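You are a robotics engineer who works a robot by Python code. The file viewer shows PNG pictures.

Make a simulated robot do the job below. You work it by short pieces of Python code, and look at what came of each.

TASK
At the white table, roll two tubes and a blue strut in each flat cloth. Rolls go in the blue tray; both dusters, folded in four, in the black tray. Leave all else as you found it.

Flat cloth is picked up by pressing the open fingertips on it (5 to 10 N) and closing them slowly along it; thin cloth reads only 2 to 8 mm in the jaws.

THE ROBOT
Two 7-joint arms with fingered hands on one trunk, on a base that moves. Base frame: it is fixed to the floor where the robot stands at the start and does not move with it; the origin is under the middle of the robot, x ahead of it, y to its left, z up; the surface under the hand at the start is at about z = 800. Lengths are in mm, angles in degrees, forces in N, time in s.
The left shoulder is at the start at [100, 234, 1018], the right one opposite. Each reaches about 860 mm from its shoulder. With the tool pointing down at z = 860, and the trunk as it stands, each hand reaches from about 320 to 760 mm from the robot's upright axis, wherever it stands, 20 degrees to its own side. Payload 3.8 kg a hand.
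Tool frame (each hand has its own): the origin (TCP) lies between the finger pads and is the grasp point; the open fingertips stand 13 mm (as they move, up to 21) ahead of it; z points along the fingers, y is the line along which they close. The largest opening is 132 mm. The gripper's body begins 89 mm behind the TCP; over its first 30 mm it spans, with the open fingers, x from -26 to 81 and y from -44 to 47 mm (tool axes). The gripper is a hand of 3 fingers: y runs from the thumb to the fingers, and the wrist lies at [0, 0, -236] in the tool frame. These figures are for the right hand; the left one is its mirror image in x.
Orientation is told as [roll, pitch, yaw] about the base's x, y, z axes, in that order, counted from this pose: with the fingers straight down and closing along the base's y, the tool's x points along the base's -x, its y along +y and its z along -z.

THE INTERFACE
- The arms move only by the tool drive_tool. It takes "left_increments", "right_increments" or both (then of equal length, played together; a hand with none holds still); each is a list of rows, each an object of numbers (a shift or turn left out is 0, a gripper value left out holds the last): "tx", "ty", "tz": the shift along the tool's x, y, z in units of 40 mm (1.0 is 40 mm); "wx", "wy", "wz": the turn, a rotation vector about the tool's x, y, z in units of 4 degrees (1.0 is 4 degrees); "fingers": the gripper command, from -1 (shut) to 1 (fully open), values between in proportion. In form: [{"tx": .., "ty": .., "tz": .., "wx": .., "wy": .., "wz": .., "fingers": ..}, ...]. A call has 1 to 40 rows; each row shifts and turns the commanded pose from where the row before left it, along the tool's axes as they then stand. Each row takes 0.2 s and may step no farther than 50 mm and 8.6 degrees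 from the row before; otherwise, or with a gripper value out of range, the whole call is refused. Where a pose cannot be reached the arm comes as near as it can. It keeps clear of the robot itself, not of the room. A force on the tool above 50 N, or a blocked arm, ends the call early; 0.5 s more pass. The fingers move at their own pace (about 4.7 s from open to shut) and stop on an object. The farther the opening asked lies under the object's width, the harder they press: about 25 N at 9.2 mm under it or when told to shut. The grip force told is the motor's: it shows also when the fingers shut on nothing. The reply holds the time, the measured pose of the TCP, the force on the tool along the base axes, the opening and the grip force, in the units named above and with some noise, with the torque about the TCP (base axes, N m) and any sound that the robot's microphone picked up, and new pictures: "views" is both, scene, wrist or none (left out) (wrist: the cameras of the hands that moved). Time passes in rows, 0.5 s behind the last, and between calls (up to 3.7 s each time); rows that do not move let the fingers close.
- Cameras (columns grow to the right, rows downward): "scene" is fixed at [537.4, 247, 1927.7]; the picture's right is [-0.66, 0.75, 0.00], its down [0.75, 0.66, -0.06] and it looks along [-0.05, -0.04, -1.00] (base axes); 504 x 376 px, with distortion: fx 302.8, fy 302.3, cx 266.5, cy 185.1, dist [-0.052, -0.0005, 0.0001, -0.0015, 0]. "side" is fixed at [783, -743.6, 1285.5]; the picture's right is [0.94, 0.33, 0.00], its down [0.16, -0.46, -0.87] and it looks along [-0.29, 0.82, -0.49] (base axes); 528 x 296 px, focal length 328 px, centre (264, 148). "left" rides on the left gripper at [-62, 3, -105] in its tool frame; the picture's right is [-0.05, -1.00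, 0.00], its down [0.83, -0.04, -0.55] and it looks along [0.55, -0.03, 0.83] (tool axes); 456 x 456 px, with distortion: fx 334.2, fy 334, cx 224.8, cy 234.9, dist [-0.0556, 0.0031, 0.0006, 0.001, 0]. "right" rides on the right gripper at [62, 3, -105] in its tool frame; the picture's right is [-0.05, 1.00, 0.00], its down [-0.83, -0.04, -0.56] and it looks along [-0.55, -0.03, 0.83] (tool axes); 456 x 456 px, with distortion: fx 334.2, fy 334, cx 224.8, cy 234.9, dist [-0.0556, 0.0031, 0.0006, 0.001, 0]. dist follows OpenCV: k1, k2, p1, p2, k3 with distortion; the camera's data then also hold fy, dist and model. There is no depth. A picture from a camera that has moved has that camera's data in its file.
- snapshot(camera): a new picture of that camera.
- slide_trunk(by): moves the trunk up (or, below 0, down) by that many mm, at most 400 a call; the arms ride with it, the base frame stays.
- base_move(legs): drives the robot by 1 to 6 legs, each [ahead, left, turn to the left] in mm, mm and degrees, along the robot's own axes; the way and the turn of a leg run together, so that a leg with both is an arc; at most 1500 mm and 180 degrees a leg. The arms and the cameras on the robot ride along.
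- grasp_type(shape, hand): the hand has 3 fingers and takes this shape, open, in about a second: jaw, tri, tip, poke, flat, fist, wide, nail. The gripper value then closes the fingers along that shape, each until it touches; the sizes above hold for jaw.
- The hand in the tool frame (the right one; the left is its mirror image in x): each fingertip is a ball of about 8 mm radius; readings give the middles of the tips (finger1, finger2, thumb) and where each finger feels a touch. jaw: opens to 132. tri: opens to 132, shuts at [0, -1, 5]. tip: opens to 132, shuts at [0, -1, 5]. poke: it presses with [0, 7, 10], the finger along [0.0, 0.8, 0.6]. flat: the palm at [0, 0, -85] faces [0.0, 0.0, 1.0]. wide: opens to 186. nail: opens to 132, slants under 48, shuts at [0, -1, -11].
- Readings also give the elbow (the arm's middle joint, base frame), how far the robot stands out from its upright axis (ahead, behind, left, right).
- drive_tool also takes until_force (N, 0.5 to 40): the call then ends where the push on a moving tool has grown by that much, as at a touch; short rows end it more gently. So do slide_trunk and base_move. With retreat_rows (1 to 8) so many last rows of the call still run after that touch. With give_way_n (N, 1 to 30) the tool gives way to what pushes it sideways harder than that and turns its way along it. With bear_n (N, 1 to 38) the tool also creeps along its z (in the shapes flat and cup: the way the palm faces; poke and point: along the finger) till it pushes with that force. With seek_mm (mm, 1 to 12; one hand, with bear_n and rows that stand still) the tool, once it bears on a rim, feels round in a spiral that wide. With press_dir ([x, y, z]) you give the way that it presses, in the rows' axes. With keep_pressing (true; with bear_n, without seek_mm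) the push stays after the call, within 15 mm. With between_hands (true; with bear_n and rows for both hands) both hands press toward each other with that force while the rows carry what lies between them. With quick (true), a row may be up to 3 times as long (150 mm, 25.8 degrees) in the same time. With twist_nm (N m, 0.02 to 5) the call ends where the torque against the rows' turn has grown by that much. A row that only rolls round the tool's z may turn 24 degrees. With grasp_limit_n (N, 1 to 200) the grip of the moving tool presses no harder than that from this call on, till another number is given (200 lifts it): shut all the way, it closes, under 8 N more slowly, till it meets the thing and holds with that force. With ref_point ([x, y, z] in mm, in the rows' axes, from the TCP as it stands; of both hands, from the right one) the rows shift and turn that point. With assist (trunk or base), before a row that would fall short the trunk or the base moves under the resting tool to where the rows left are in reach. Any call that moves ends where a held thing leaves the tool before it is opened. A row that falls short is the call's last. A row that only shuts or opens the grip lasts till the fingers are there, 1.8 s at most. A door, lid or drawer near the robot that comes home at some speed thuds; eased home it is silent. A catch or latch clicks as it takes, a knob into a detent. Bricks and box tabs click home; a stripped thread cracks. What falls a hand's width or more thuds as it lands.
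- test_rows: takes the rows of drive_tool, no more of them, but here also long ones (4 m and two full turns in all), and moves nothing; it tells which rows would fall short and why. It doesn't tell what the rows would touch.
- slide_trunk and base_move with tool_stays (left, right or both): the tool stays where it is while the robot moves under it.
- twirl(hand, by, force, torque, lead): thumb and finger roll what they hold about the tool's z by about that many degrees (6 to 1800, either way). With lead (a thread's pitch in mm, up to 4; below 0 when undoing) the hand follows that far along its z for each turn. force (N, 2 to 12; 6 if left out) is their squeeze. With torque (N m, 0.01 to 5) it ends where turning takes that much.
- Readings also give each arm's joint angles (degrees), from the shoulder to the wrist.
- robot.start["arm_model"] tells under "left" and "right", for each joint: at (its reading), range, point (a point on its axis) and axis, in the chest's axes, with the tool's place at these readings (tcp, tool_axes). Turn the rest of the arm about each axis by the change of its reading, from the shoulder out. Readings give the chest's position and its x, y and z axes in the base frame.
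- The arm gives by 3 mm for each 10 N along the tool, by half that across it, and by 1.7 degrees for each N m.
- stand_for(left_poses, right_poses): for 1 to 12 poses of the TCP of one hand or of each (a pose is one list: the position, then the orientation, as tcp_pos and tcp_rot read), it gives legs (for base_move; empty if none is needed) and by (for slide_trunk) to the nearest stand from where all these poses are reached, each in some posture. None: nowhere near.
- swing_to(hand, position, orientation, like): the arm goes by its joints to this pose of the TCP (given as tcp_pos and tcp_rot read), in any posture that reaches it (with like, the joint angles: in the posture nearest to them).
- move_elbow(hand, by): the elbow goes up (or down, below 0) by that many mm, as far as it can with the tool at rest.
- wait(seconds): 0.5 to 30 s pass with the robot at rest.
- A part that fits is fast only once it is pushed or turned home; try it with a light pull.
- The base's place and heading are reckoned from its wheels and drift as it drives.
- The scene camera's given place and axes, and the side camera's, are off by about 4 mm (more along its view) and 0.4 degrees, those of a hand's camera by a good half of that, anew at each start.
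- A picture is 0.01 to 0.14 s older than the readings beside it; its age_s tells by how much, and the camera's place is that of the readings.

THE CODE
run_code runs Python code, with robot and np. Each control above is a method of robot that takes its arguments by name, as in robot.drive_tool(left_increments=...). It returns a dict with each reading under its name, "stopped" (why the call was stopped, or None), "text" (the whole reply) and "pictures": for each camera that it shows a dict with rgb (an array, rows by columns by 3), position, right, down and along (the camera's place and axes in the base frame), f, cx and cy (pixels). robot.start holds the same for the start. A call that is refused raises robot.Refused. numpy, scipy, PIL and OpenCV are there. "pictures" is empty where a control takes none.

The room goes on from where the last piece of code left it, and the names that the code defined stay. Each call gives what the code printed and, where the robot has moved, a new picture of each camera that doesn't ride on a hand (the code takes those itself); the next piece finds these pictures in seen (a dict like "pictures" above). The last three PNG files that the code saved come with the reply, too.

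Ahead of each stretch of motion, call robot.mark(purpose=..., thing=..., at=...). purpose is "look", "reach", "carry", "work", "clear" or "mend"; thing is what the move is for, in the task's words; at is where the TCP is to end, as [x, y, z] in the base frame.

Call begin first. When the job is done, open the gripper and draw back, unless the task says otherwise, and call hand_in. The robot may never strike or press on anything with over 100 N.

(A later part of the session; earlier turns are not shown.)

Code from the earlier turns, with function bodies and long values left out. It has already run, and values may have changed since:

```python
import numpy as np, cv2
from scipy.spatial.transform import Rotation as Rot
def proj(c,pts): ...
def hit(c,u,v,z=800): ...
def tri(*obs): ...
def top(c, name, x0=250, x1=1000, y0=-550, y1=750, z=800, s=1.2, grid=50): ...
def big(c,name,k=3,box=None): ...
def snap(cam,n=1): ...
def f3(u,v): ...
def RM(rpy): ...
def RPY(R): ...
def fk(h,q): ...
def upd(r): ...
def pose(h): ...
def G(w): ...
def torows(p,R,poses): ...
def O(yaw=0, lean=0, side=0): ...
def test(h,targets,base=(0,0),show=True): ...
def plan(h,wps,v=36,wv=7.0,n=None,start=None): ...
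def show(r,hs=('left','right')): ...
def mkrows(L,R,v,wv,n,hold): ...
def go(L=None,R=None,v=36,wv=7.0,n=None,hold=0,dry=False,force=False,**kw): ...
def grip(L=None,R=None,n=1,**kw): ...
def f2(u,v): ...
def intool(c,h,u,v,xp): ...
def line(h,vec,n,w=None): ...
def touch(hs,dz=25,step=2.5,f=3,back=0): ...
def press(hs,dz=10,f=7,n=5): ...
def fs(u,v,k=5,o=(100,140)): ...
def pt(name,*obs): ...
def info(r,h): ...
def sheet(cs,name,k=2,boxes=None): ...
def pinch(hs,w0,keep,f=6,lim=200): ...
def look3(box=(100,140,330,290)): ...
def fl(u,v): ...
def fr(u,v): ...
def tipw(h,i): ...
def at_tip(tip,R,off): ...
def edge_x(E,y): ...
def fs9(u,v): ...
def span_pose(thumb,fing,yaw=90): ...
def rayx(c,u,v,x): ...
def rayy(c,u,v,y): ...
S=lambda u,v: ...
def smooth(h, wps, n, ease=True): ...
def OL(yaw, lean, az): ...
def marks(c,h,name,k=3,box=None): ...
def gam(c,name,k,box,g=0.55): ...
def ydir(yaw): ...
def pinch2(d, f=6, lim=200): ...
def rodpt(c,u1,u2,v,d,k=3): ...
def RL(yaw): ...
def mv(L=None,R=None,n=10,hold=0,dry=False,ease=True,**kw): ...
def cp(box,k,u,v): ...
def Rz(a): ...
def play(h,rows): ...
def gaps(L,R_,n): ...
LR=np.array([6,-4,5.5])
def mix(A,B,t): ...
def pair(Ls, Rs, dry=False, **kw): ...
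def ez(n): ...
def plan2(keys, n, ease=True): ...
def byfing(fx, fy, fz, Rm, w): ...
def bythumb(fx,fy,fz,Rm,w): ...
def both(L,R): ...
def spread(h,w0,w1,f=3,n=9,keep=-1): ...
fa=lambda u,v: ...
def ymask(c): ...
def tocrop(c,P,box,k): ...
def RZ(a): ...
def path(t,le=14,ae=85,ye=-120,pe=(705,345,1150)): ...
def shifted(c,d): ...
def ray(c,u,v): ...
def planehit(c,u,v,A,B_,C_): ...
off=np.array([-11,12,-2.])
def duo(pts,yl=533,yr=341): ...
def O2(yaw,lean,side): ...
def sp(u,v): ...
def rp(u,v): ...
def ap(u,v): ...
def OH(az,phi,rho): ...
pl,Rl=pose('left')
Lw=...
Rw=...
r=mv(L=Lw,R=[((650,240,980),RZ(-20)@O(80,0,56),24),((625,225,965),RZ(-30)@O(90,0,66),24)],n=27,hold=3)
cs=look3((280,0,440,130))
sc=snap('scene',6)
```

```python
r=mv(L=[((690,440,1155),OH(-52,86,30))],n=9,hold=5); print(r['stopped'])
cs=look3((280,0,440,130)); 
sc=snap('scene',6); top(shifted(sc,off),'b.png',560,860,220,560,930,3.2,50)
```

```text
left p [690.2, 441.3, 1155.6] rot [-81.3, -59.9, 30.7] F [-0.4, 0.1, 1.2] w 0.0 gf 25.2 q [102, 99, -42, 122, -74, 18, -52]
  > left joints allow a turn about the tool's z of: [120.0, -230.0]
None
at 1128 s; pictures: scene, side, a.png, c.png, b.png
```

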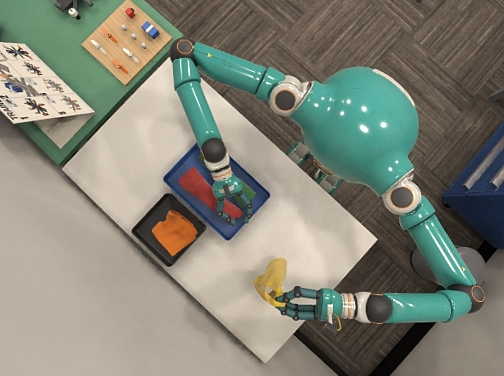

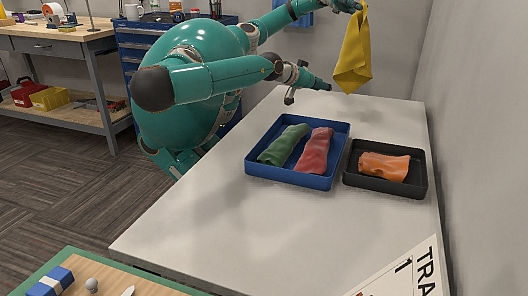

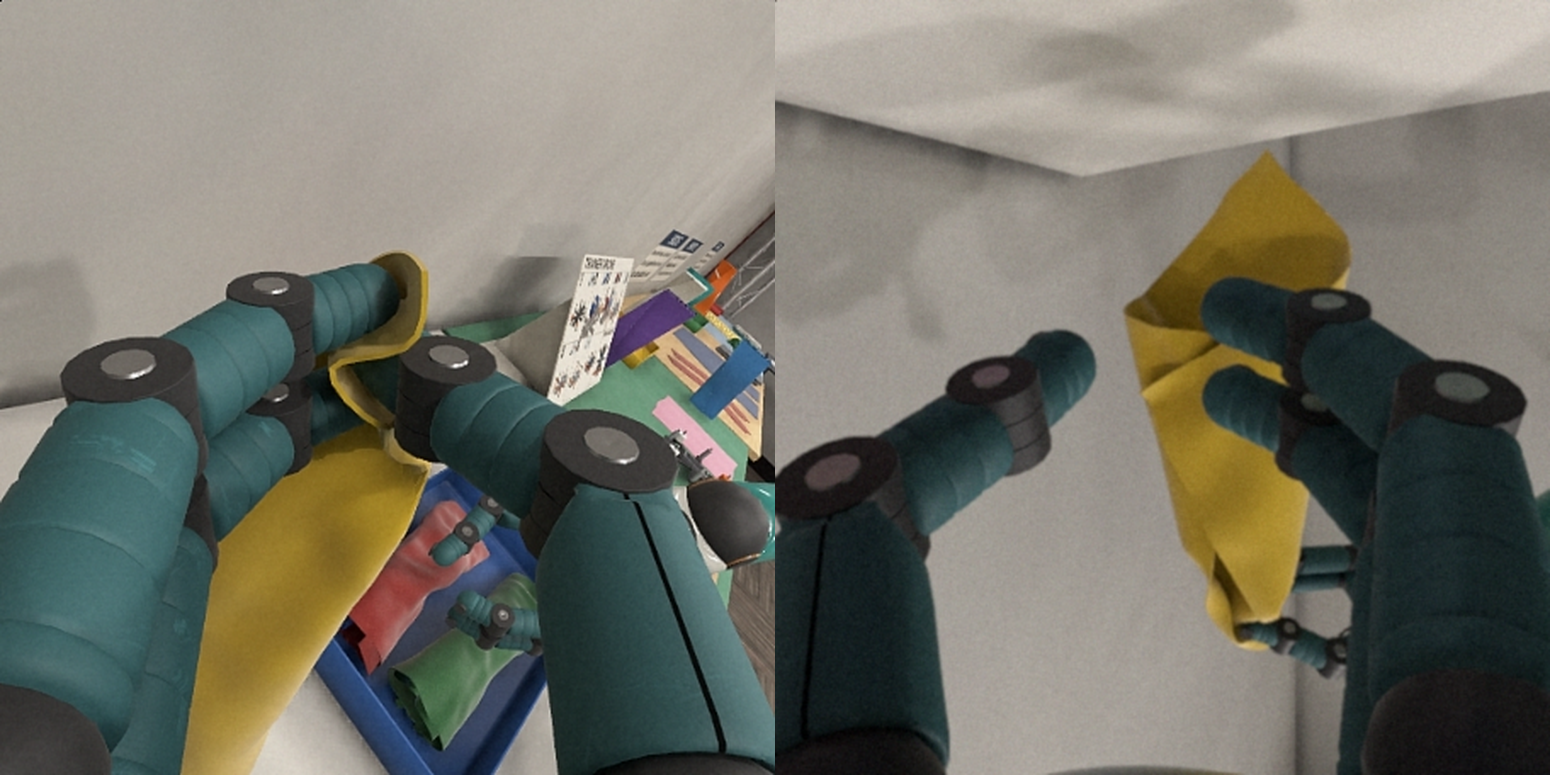

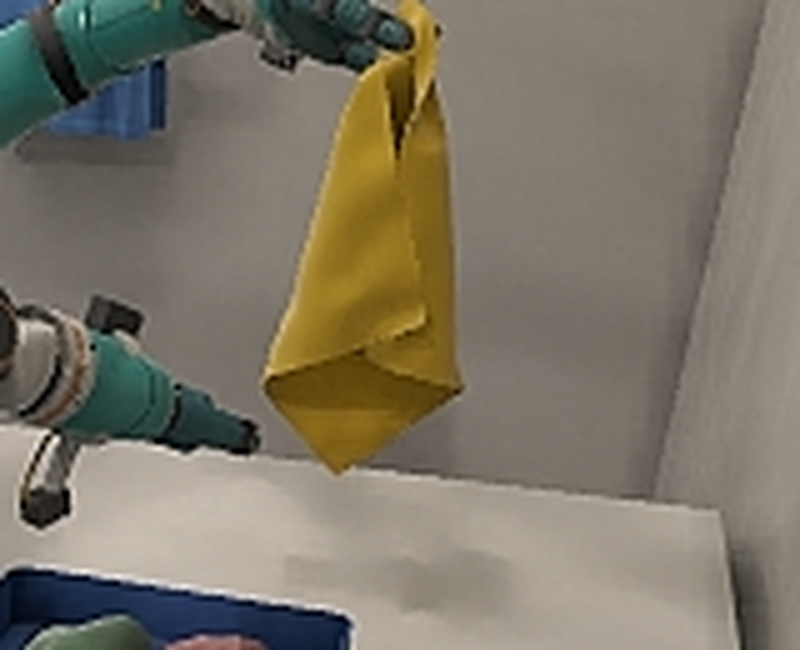

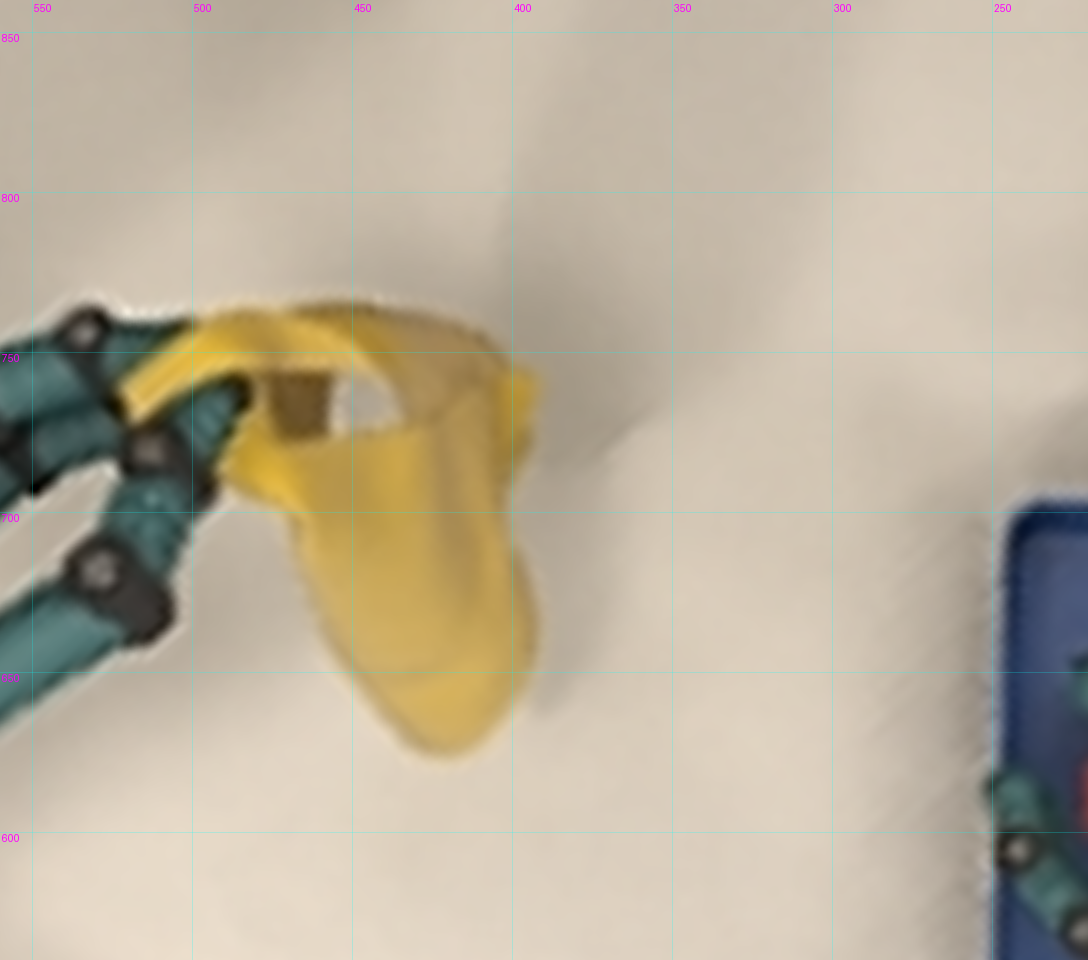

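```python
s=snap('side',8); sR=shifted(s,off+LR); sc=snap('scene',8); scR=shifted(sc,off+LR)
bs=(320,0,385,100); gam(s,'a.png',12,bs,0.7); b7=(195,70,355,390); gam(cs[1],'c.png',4,b7,0.6)
top(scR,'b.png',610,790,360,510,980,7,10)
pt('Q',(cs[1],*fr(1141,395)),(sR,*cp((280,0,440,130),5,426,321)))
pt('foldS',(cs[1],*fr(1125,312)),(sR,*cp((280,0,440,130),5,465,387)))
pt('foldQ',(cs[1],*fr(1349,265)),(sR,*cp((280,0,440,130),5,263,380)))
pt('bottom',(cs[1],*fr(1268,152)),(sR,*cp((280,0,440,130),5,340,475)))
```

```text
Q [ 733.8  385.3 1001.5] [2.5 2.5]
foldS [763.3 415.  953.7] [0.4 0.4]
foldQ [628.2 426.8 937.8] [4.5 4.5]
bottom [685.2 461.3 864.1] [1.6 1.6]
at 1128 s; pictures: a.png, c.png, b.png
```

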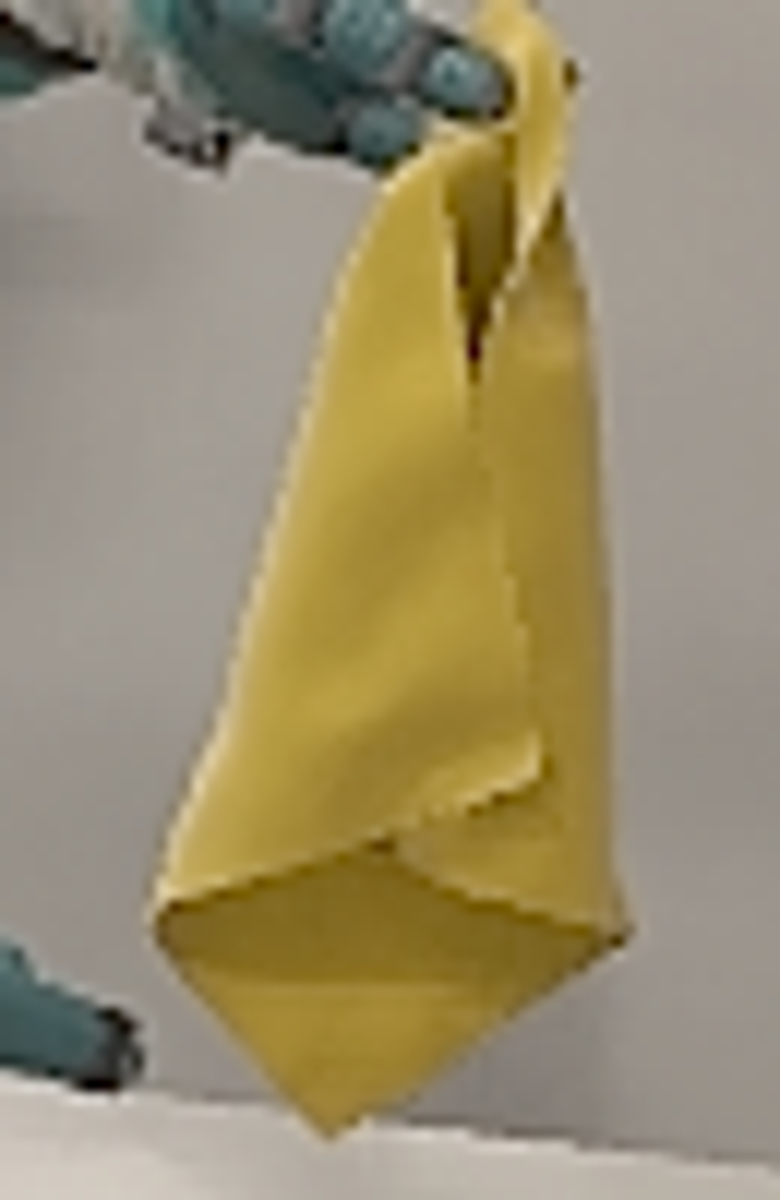

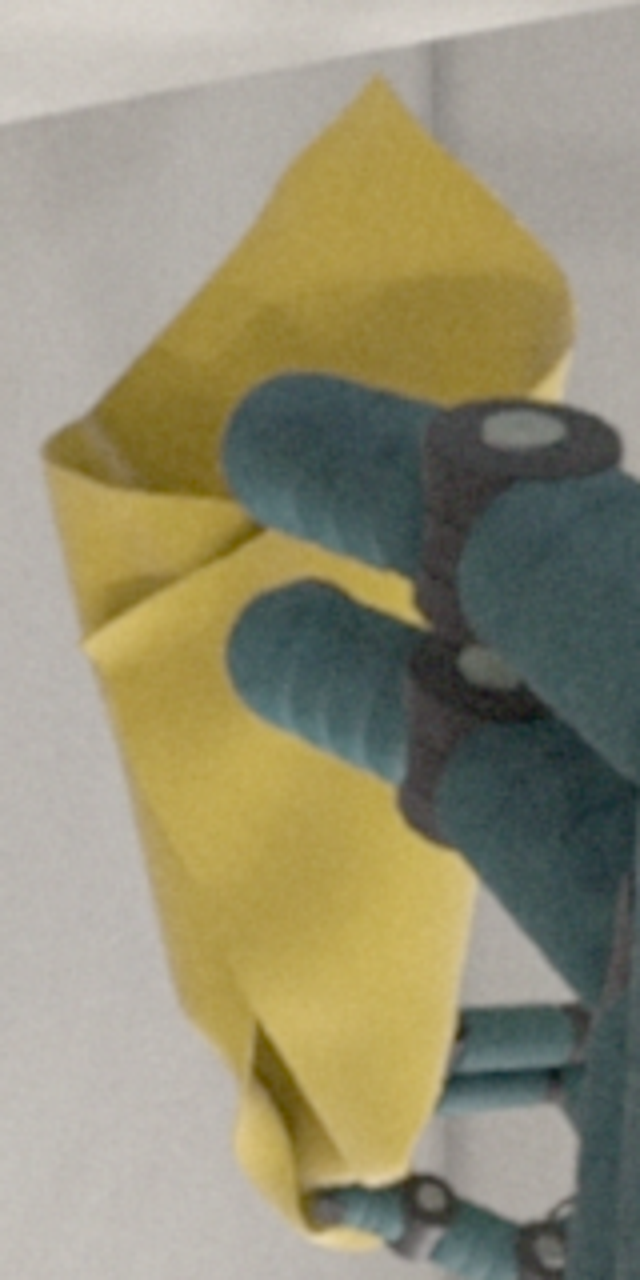

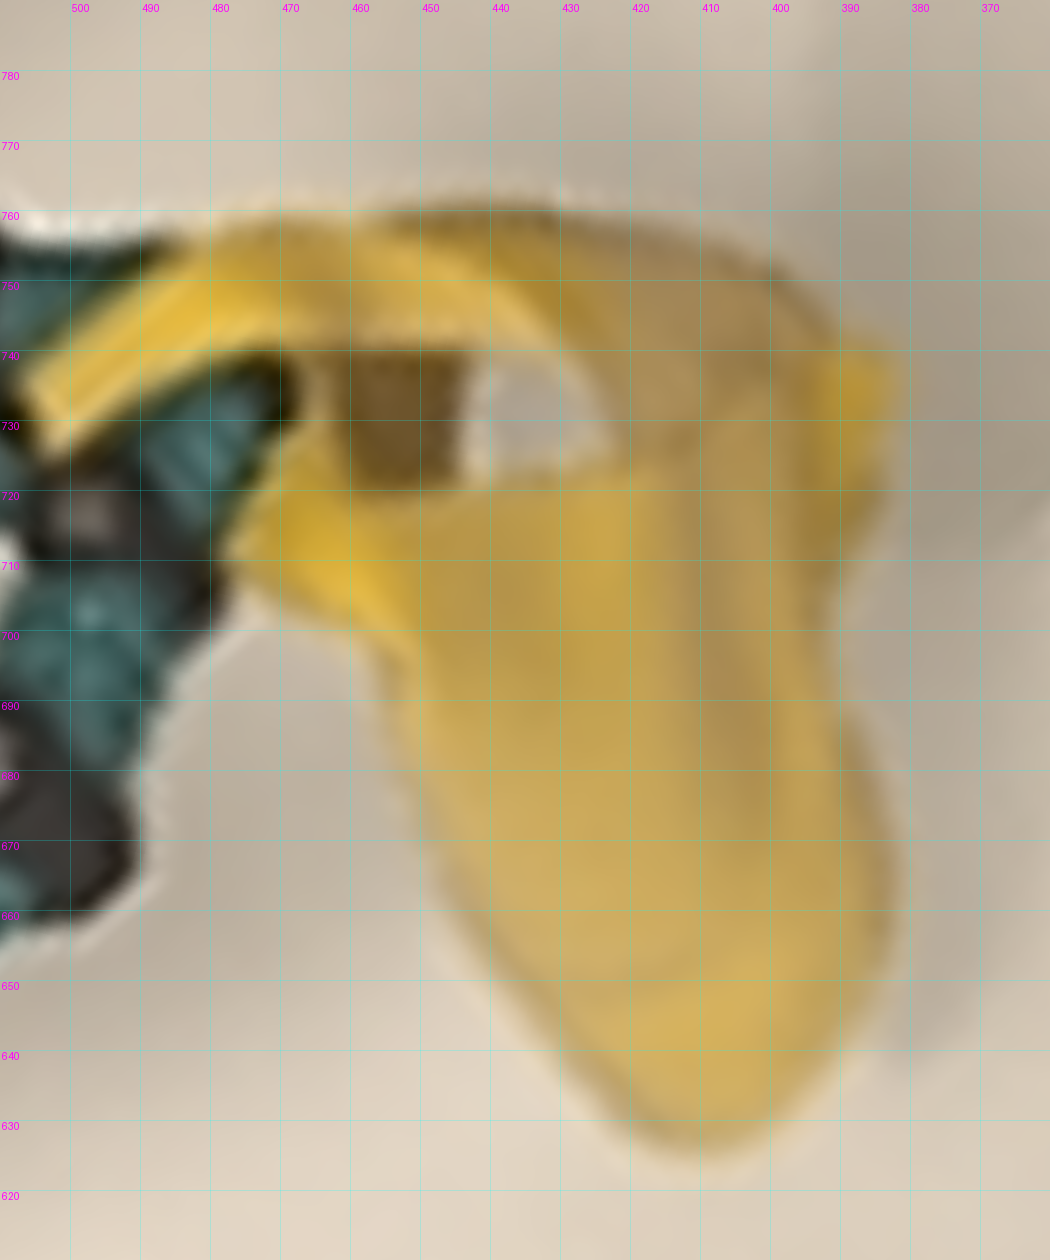

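```python
for pos,R_e in [((650,440,1135),OH(-100,25,5)),((660,445,1135),OH(-95,28,5)),((660,445,1135),OH(-85,30,-5))]:
    print(test('left',[((675,442,1148),OH(-72,56,18)),(pos,R_e)],base=(140.4,313.2)))
```

```text
every row is in reach
every row is in reach
every row is in reach
at 1128 s; pictures: scene, side
```

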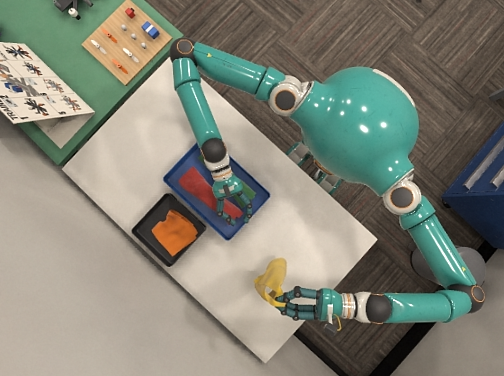

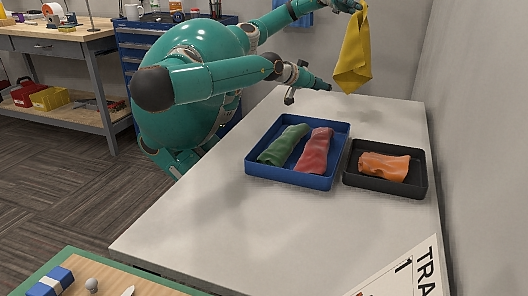

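```python
kw=dict(L=[((675,442,1148),OH(-72,56,18)),((650,440,1140),OH(-100,26,8))],R=[((640,230,990),RZ(0)@O(90,0,66),24)],n=14)
mv(**kw,dry=True)
r=mv(**kw,hold=5); print(r['stopped'])
cs=look3((280,0,440,130)); 
sc=snap('scene',6); top(shifted(sc,off+LR),'b.png',540,800,260,540,980,4,20)
```

```text
14 [(4.0, 7.7), (2.6, 2.7)] every row is in reach
left p [650.1, 439.9, 1140.2] rot [-3.8, -25.5, -91.2] F [-0.2, 0.0, 0.8] w 0.0 gf 25.0 q [138, 62, -55, 72, -56, 111, -122]
right p [640.3, 229.9, 989.7] rot [0.7, -66.2, 89.1] F [0.4, 1.0, 0.9] w 23.3 gf 0.1 q [87, 81, -37, 109, 140, -55, -140]
  > left joints allow a turn about the tool's z of: [50.0, -310.0]
  > right joints allow a turn about the tool's z of: [330.0, -50.0]
None
at 1134 s; pictures: scene, side, a.png, c.png, b.png
```

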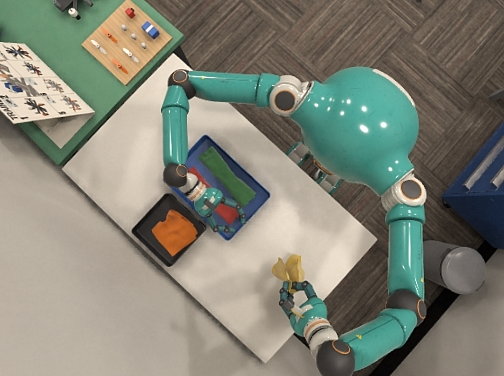

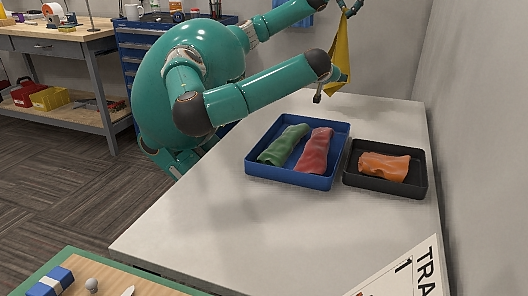

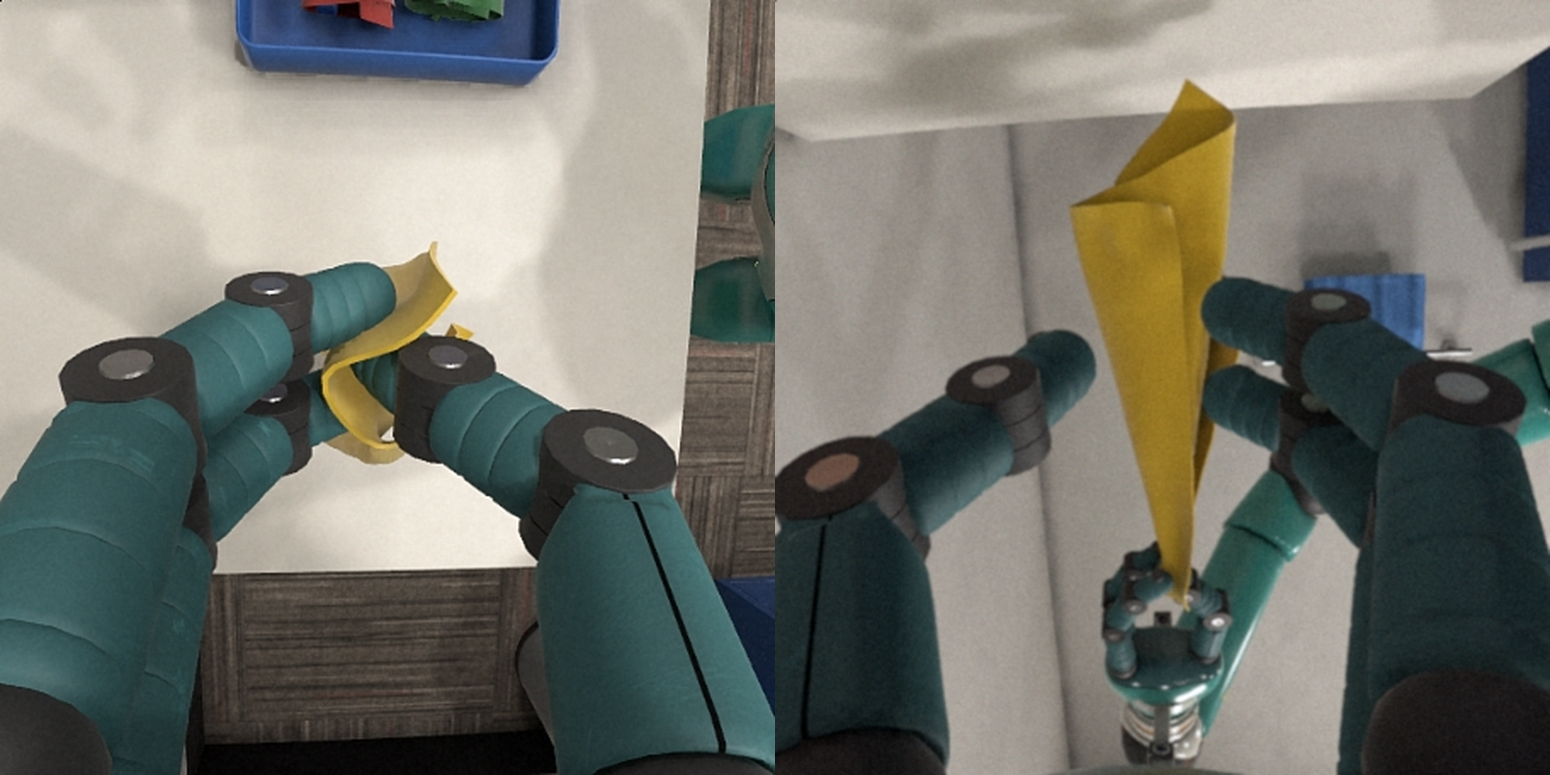

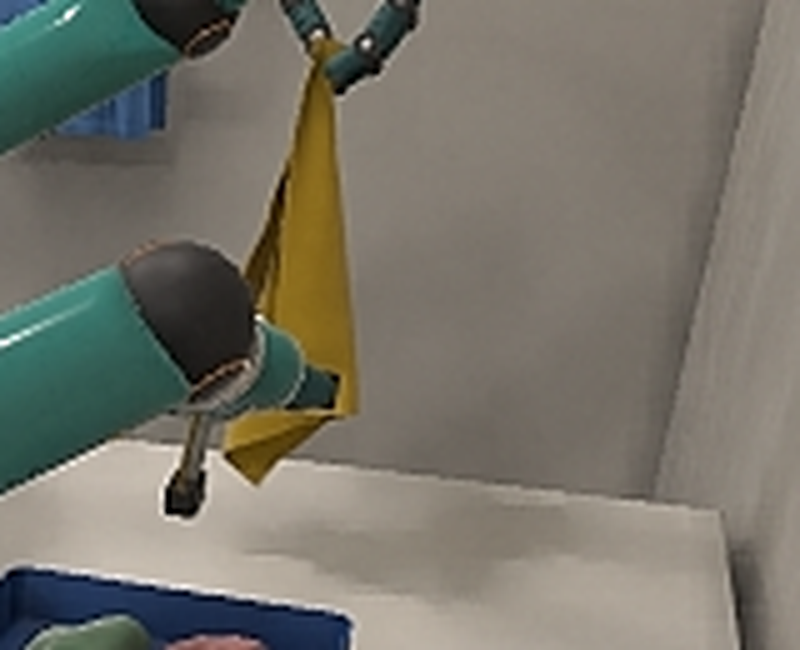

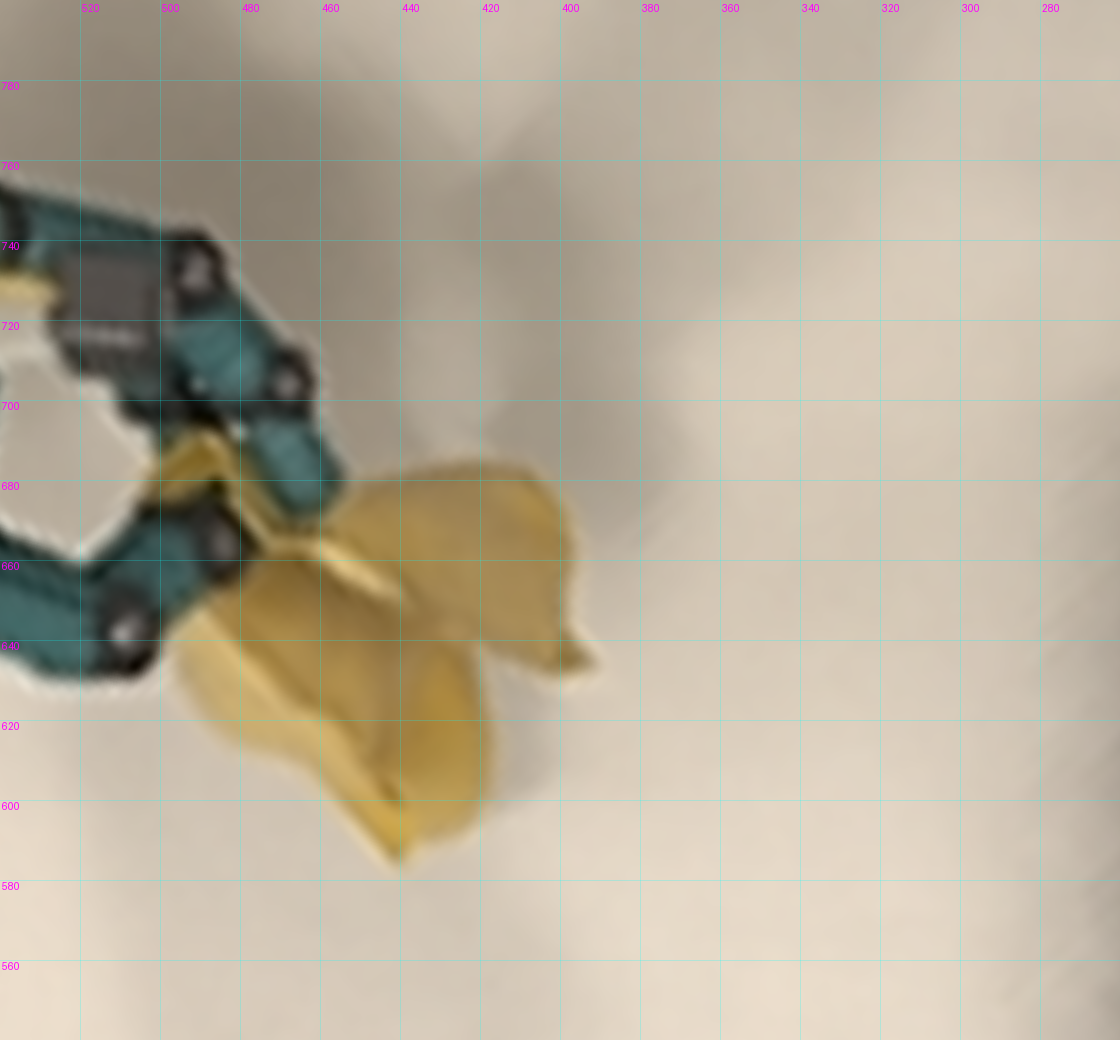

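```python
s=snap('side',8); sR=shifted(s,off+LR); sc=snap('scene',8); scR=shifted(sc,off+LR); cA=cs[1]
b7=(160,35,300,365); gam(cA,'a.png',4,b7,0.6)
def scp(x,y,z=980): return (scR,*proj(scR,np.array([x,y,z],float)))
pt('S',(cA,*fr(1171,207)),scp(634,391))
pt('fold',(cA,*fr(1072,207)),scp(682,408))
pt('Q?',(cA,*fr(1238,352)),scp(583,440))
pt('bottom',(cA,*fr(1186,80)),(sR,*cp((280,0,440,130),5,260,485)))
lR=shifted(cs[0],LR); pt('S left',(cA,*fr(1171,207)),(lR,*fl(456,324)))
top(scR,'b.png',570,710,370,510,940,7,10)
```

```text
S [637.3 398.3 928.6] [2.1 2.1]
fold [689.2 417.5 922.4] [1.9 1.9]
Q? [ 591.1  436.3 1004.6] [9.4 9.4]
bottom [620.8 511.6 830.4] [1.8 1.8]
S left [615.2 427.8 928.1] [20.4 20.4]
at 1134 s; pictures: a.png, b.png
```

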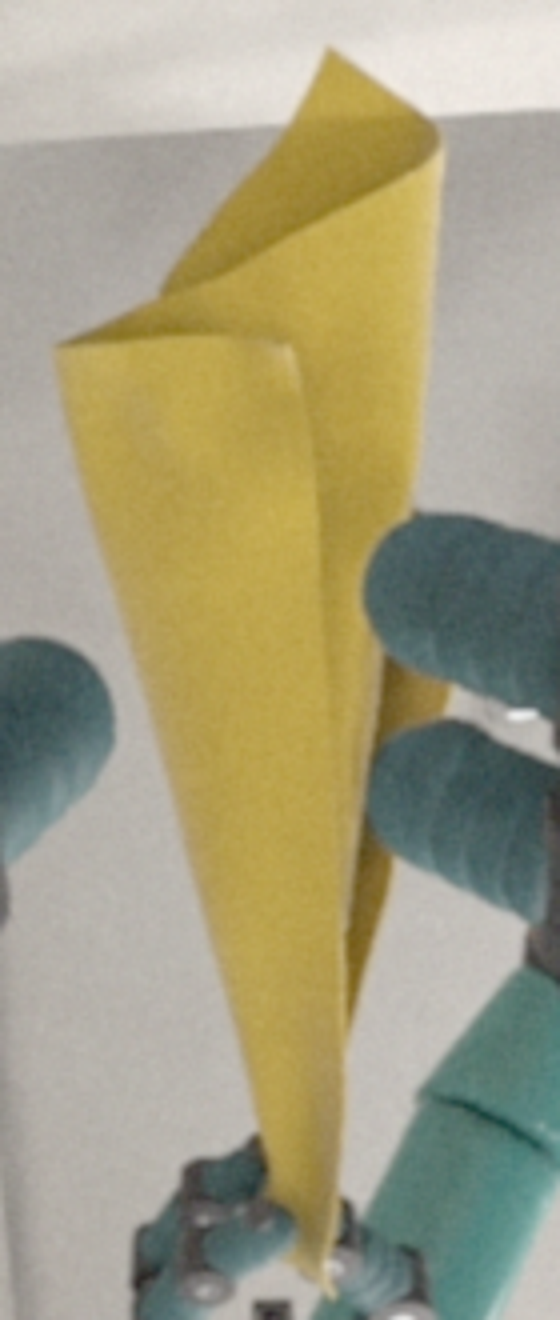

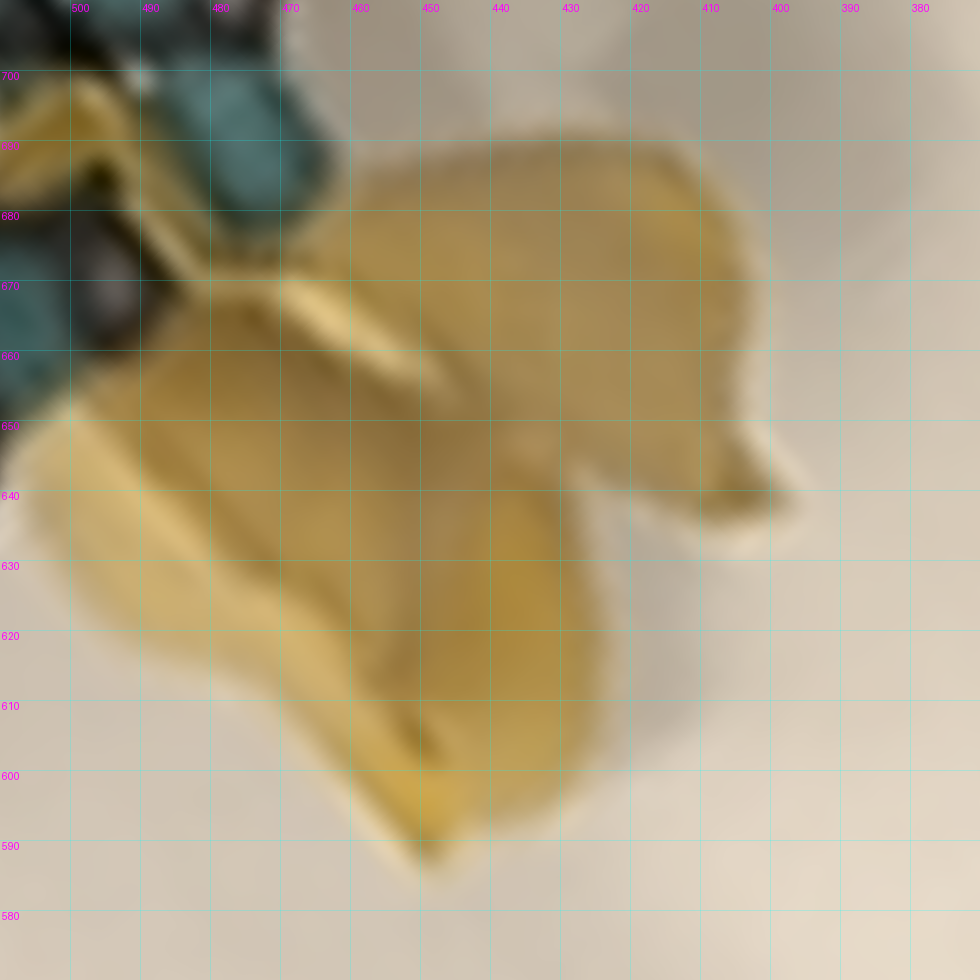

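```python
Rg=RZ(-32)@O(90,0,72)
kw=dict(L=[((680,440,1140),OH(-55,26,8))],R=[((650,285,972),RZ(-18)@O(90,0,70),24),((664,342,956),Rg,22)],n=12)
mv(**kw,dry=True)
robot.mark(purpose='mend',thing='yellow duster',at=[700,405,955])
r=mv(**kw,hold=5); print(r['stopped'])
cs=look3((280,0,440,130)); cB=cs[1]
sc=snap('scene',8); scR=shifted(sc,off+LR); top(scR,'b.png',620,780,320,480,940,6,10)
```

```text
12 [(3.1, 4.7), (12.4, 3.7)] every row is in reach
left p [680.2, 439.0, 1139.7] rot [-4.1, -25.9, -46.3] F [0.1, -0.2, 1.2] w 0.0 gf 24.8 q [146, 69, -66, 84, -64, 96, -80]
right p [663.9, 342.0, 955.6] rot [-0.3, -71.8, 58.4] F [0.7, 0.8, 1.7] w 21.8 gf 0.1 q [98, 70, -57, 131, 45, -34, -40]
  > left joints allow a turn about the tool's z of: [90.0, -260.0]
  > right joints allow a turn about the tool's z of: [290.0, -240.0]
None
at 1138 s; pictures: scene, side, a.png, c.png, b.png
```

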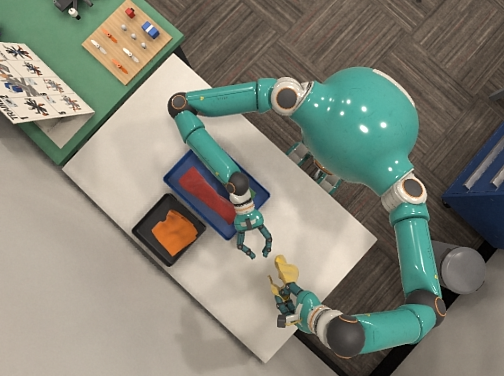

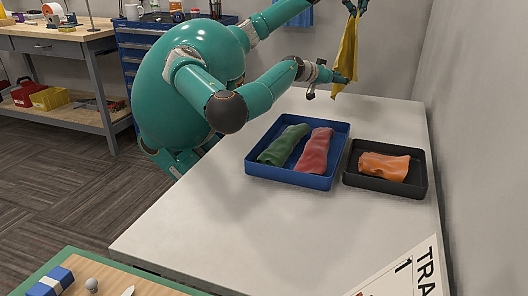

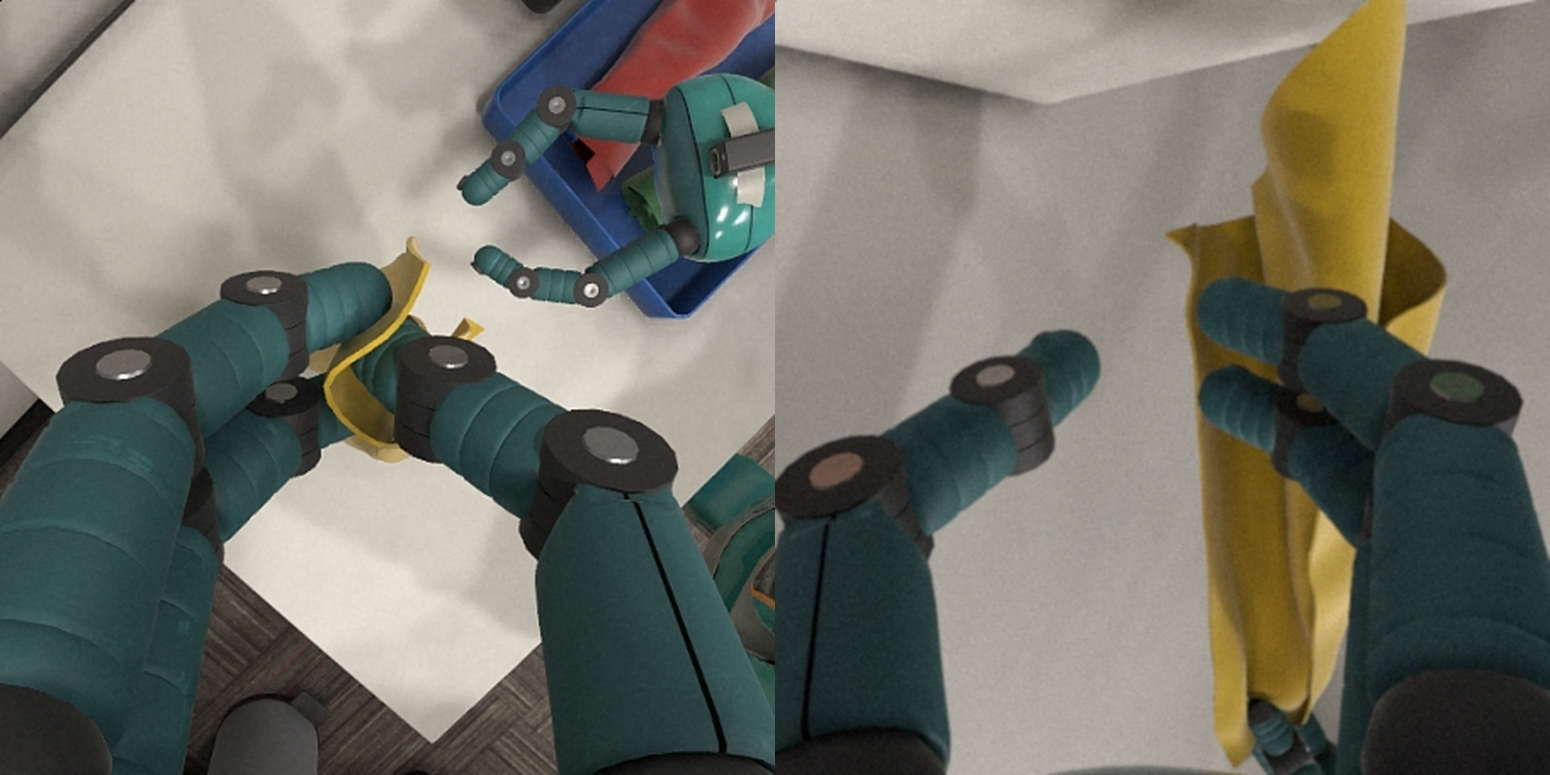

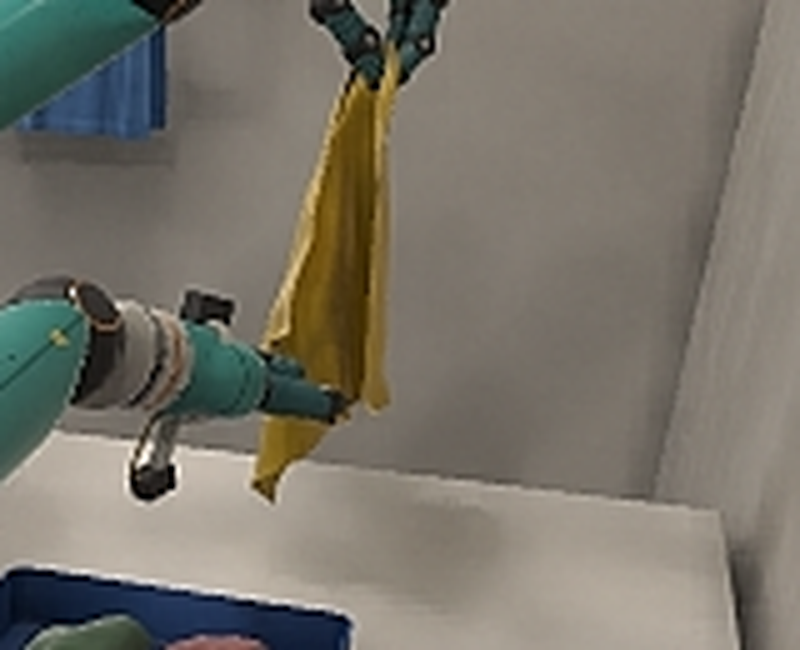

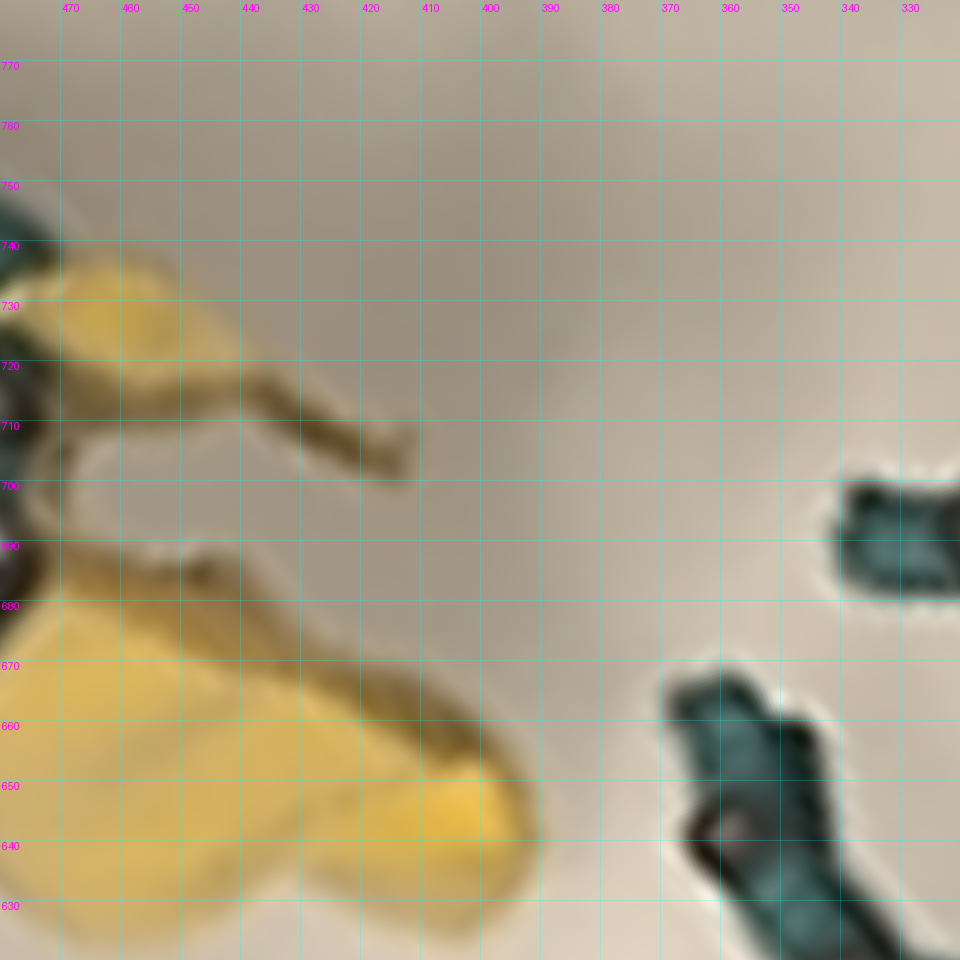

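```python
b7=(205,110,325,330); gam(cB,'a.png',6,b7,0.6)
def scp(x,y,z=940): return (scR,*proj(scR,np.array([x,y,z],float)))
S_=pt('S',(cB,*fr(1166,235)),scp(709,411))
pt('k',(cB,*fr(1196,226)),scp(700,414))
pt('e1',(cB,*fr(1188,300)),scp(704,420))
pt('e2',(cB,*fr(1197,400)),scp(709,429))
pt('in',(cB,*fr(1254,217)),scp(712,452))
print(cB['position'])
```

```text
S [709.2 414.6 925.9] [2.6 2.6]
k [699.9 418.2 923.5] [3.3 3.3]
e1 [701.8 419.  948.6] [0.9 0.9]
e2 [700.3 421.2 986.1] [0.6 0.6]
in [705.2 460.  920.8] [11.1 11.1]
[598.2 242.2 928.4]
at 1138 s; pictures: a.png
```

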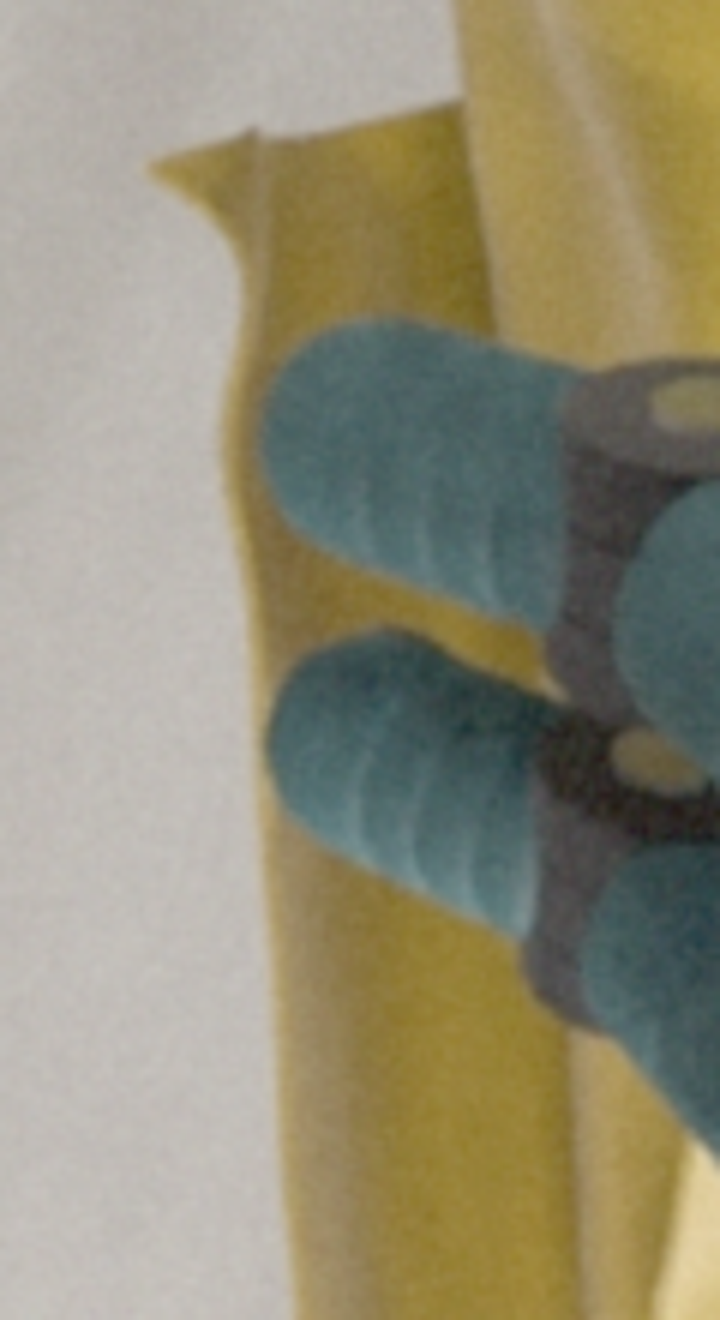

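```python
Rg=RZ(-14)@O(90,0,73)
r=mv(R=[byfing(681,392,953,RZ(-20)@O(90,0,73),22),byfing(689,416,952,Rg,22),byfing(695,440,951,Rg,22)],n=10,hold=2)
cs=look3((280,0,440,130))
sc=snap('scene',8); scR=shifted(sc,off+LR); top(scR,'b.png',640,780,360,490,950,7,10); print(tipw('right',0),tipw('right',1),tipw('right',2))
```

```text
right p [712.3, 430.4, 953.6] rot [0.0, -73.5, 75.9] F [0.8, 1.2, 1.2] w 21.8 gf 0.1 q [113, 57, -74, 103, 107, -15, -106]
  > right joints allow a turn about the tool's z of: [320.0, -70.0]
[693.89853163 435.54307709 940.51777084] [696.47737166 444.16793466 962.78032721] [733.03971393 428.81909639 952.45326125]
at 1141 s; pictures: scene, side, a.png, c.png, b.png
```

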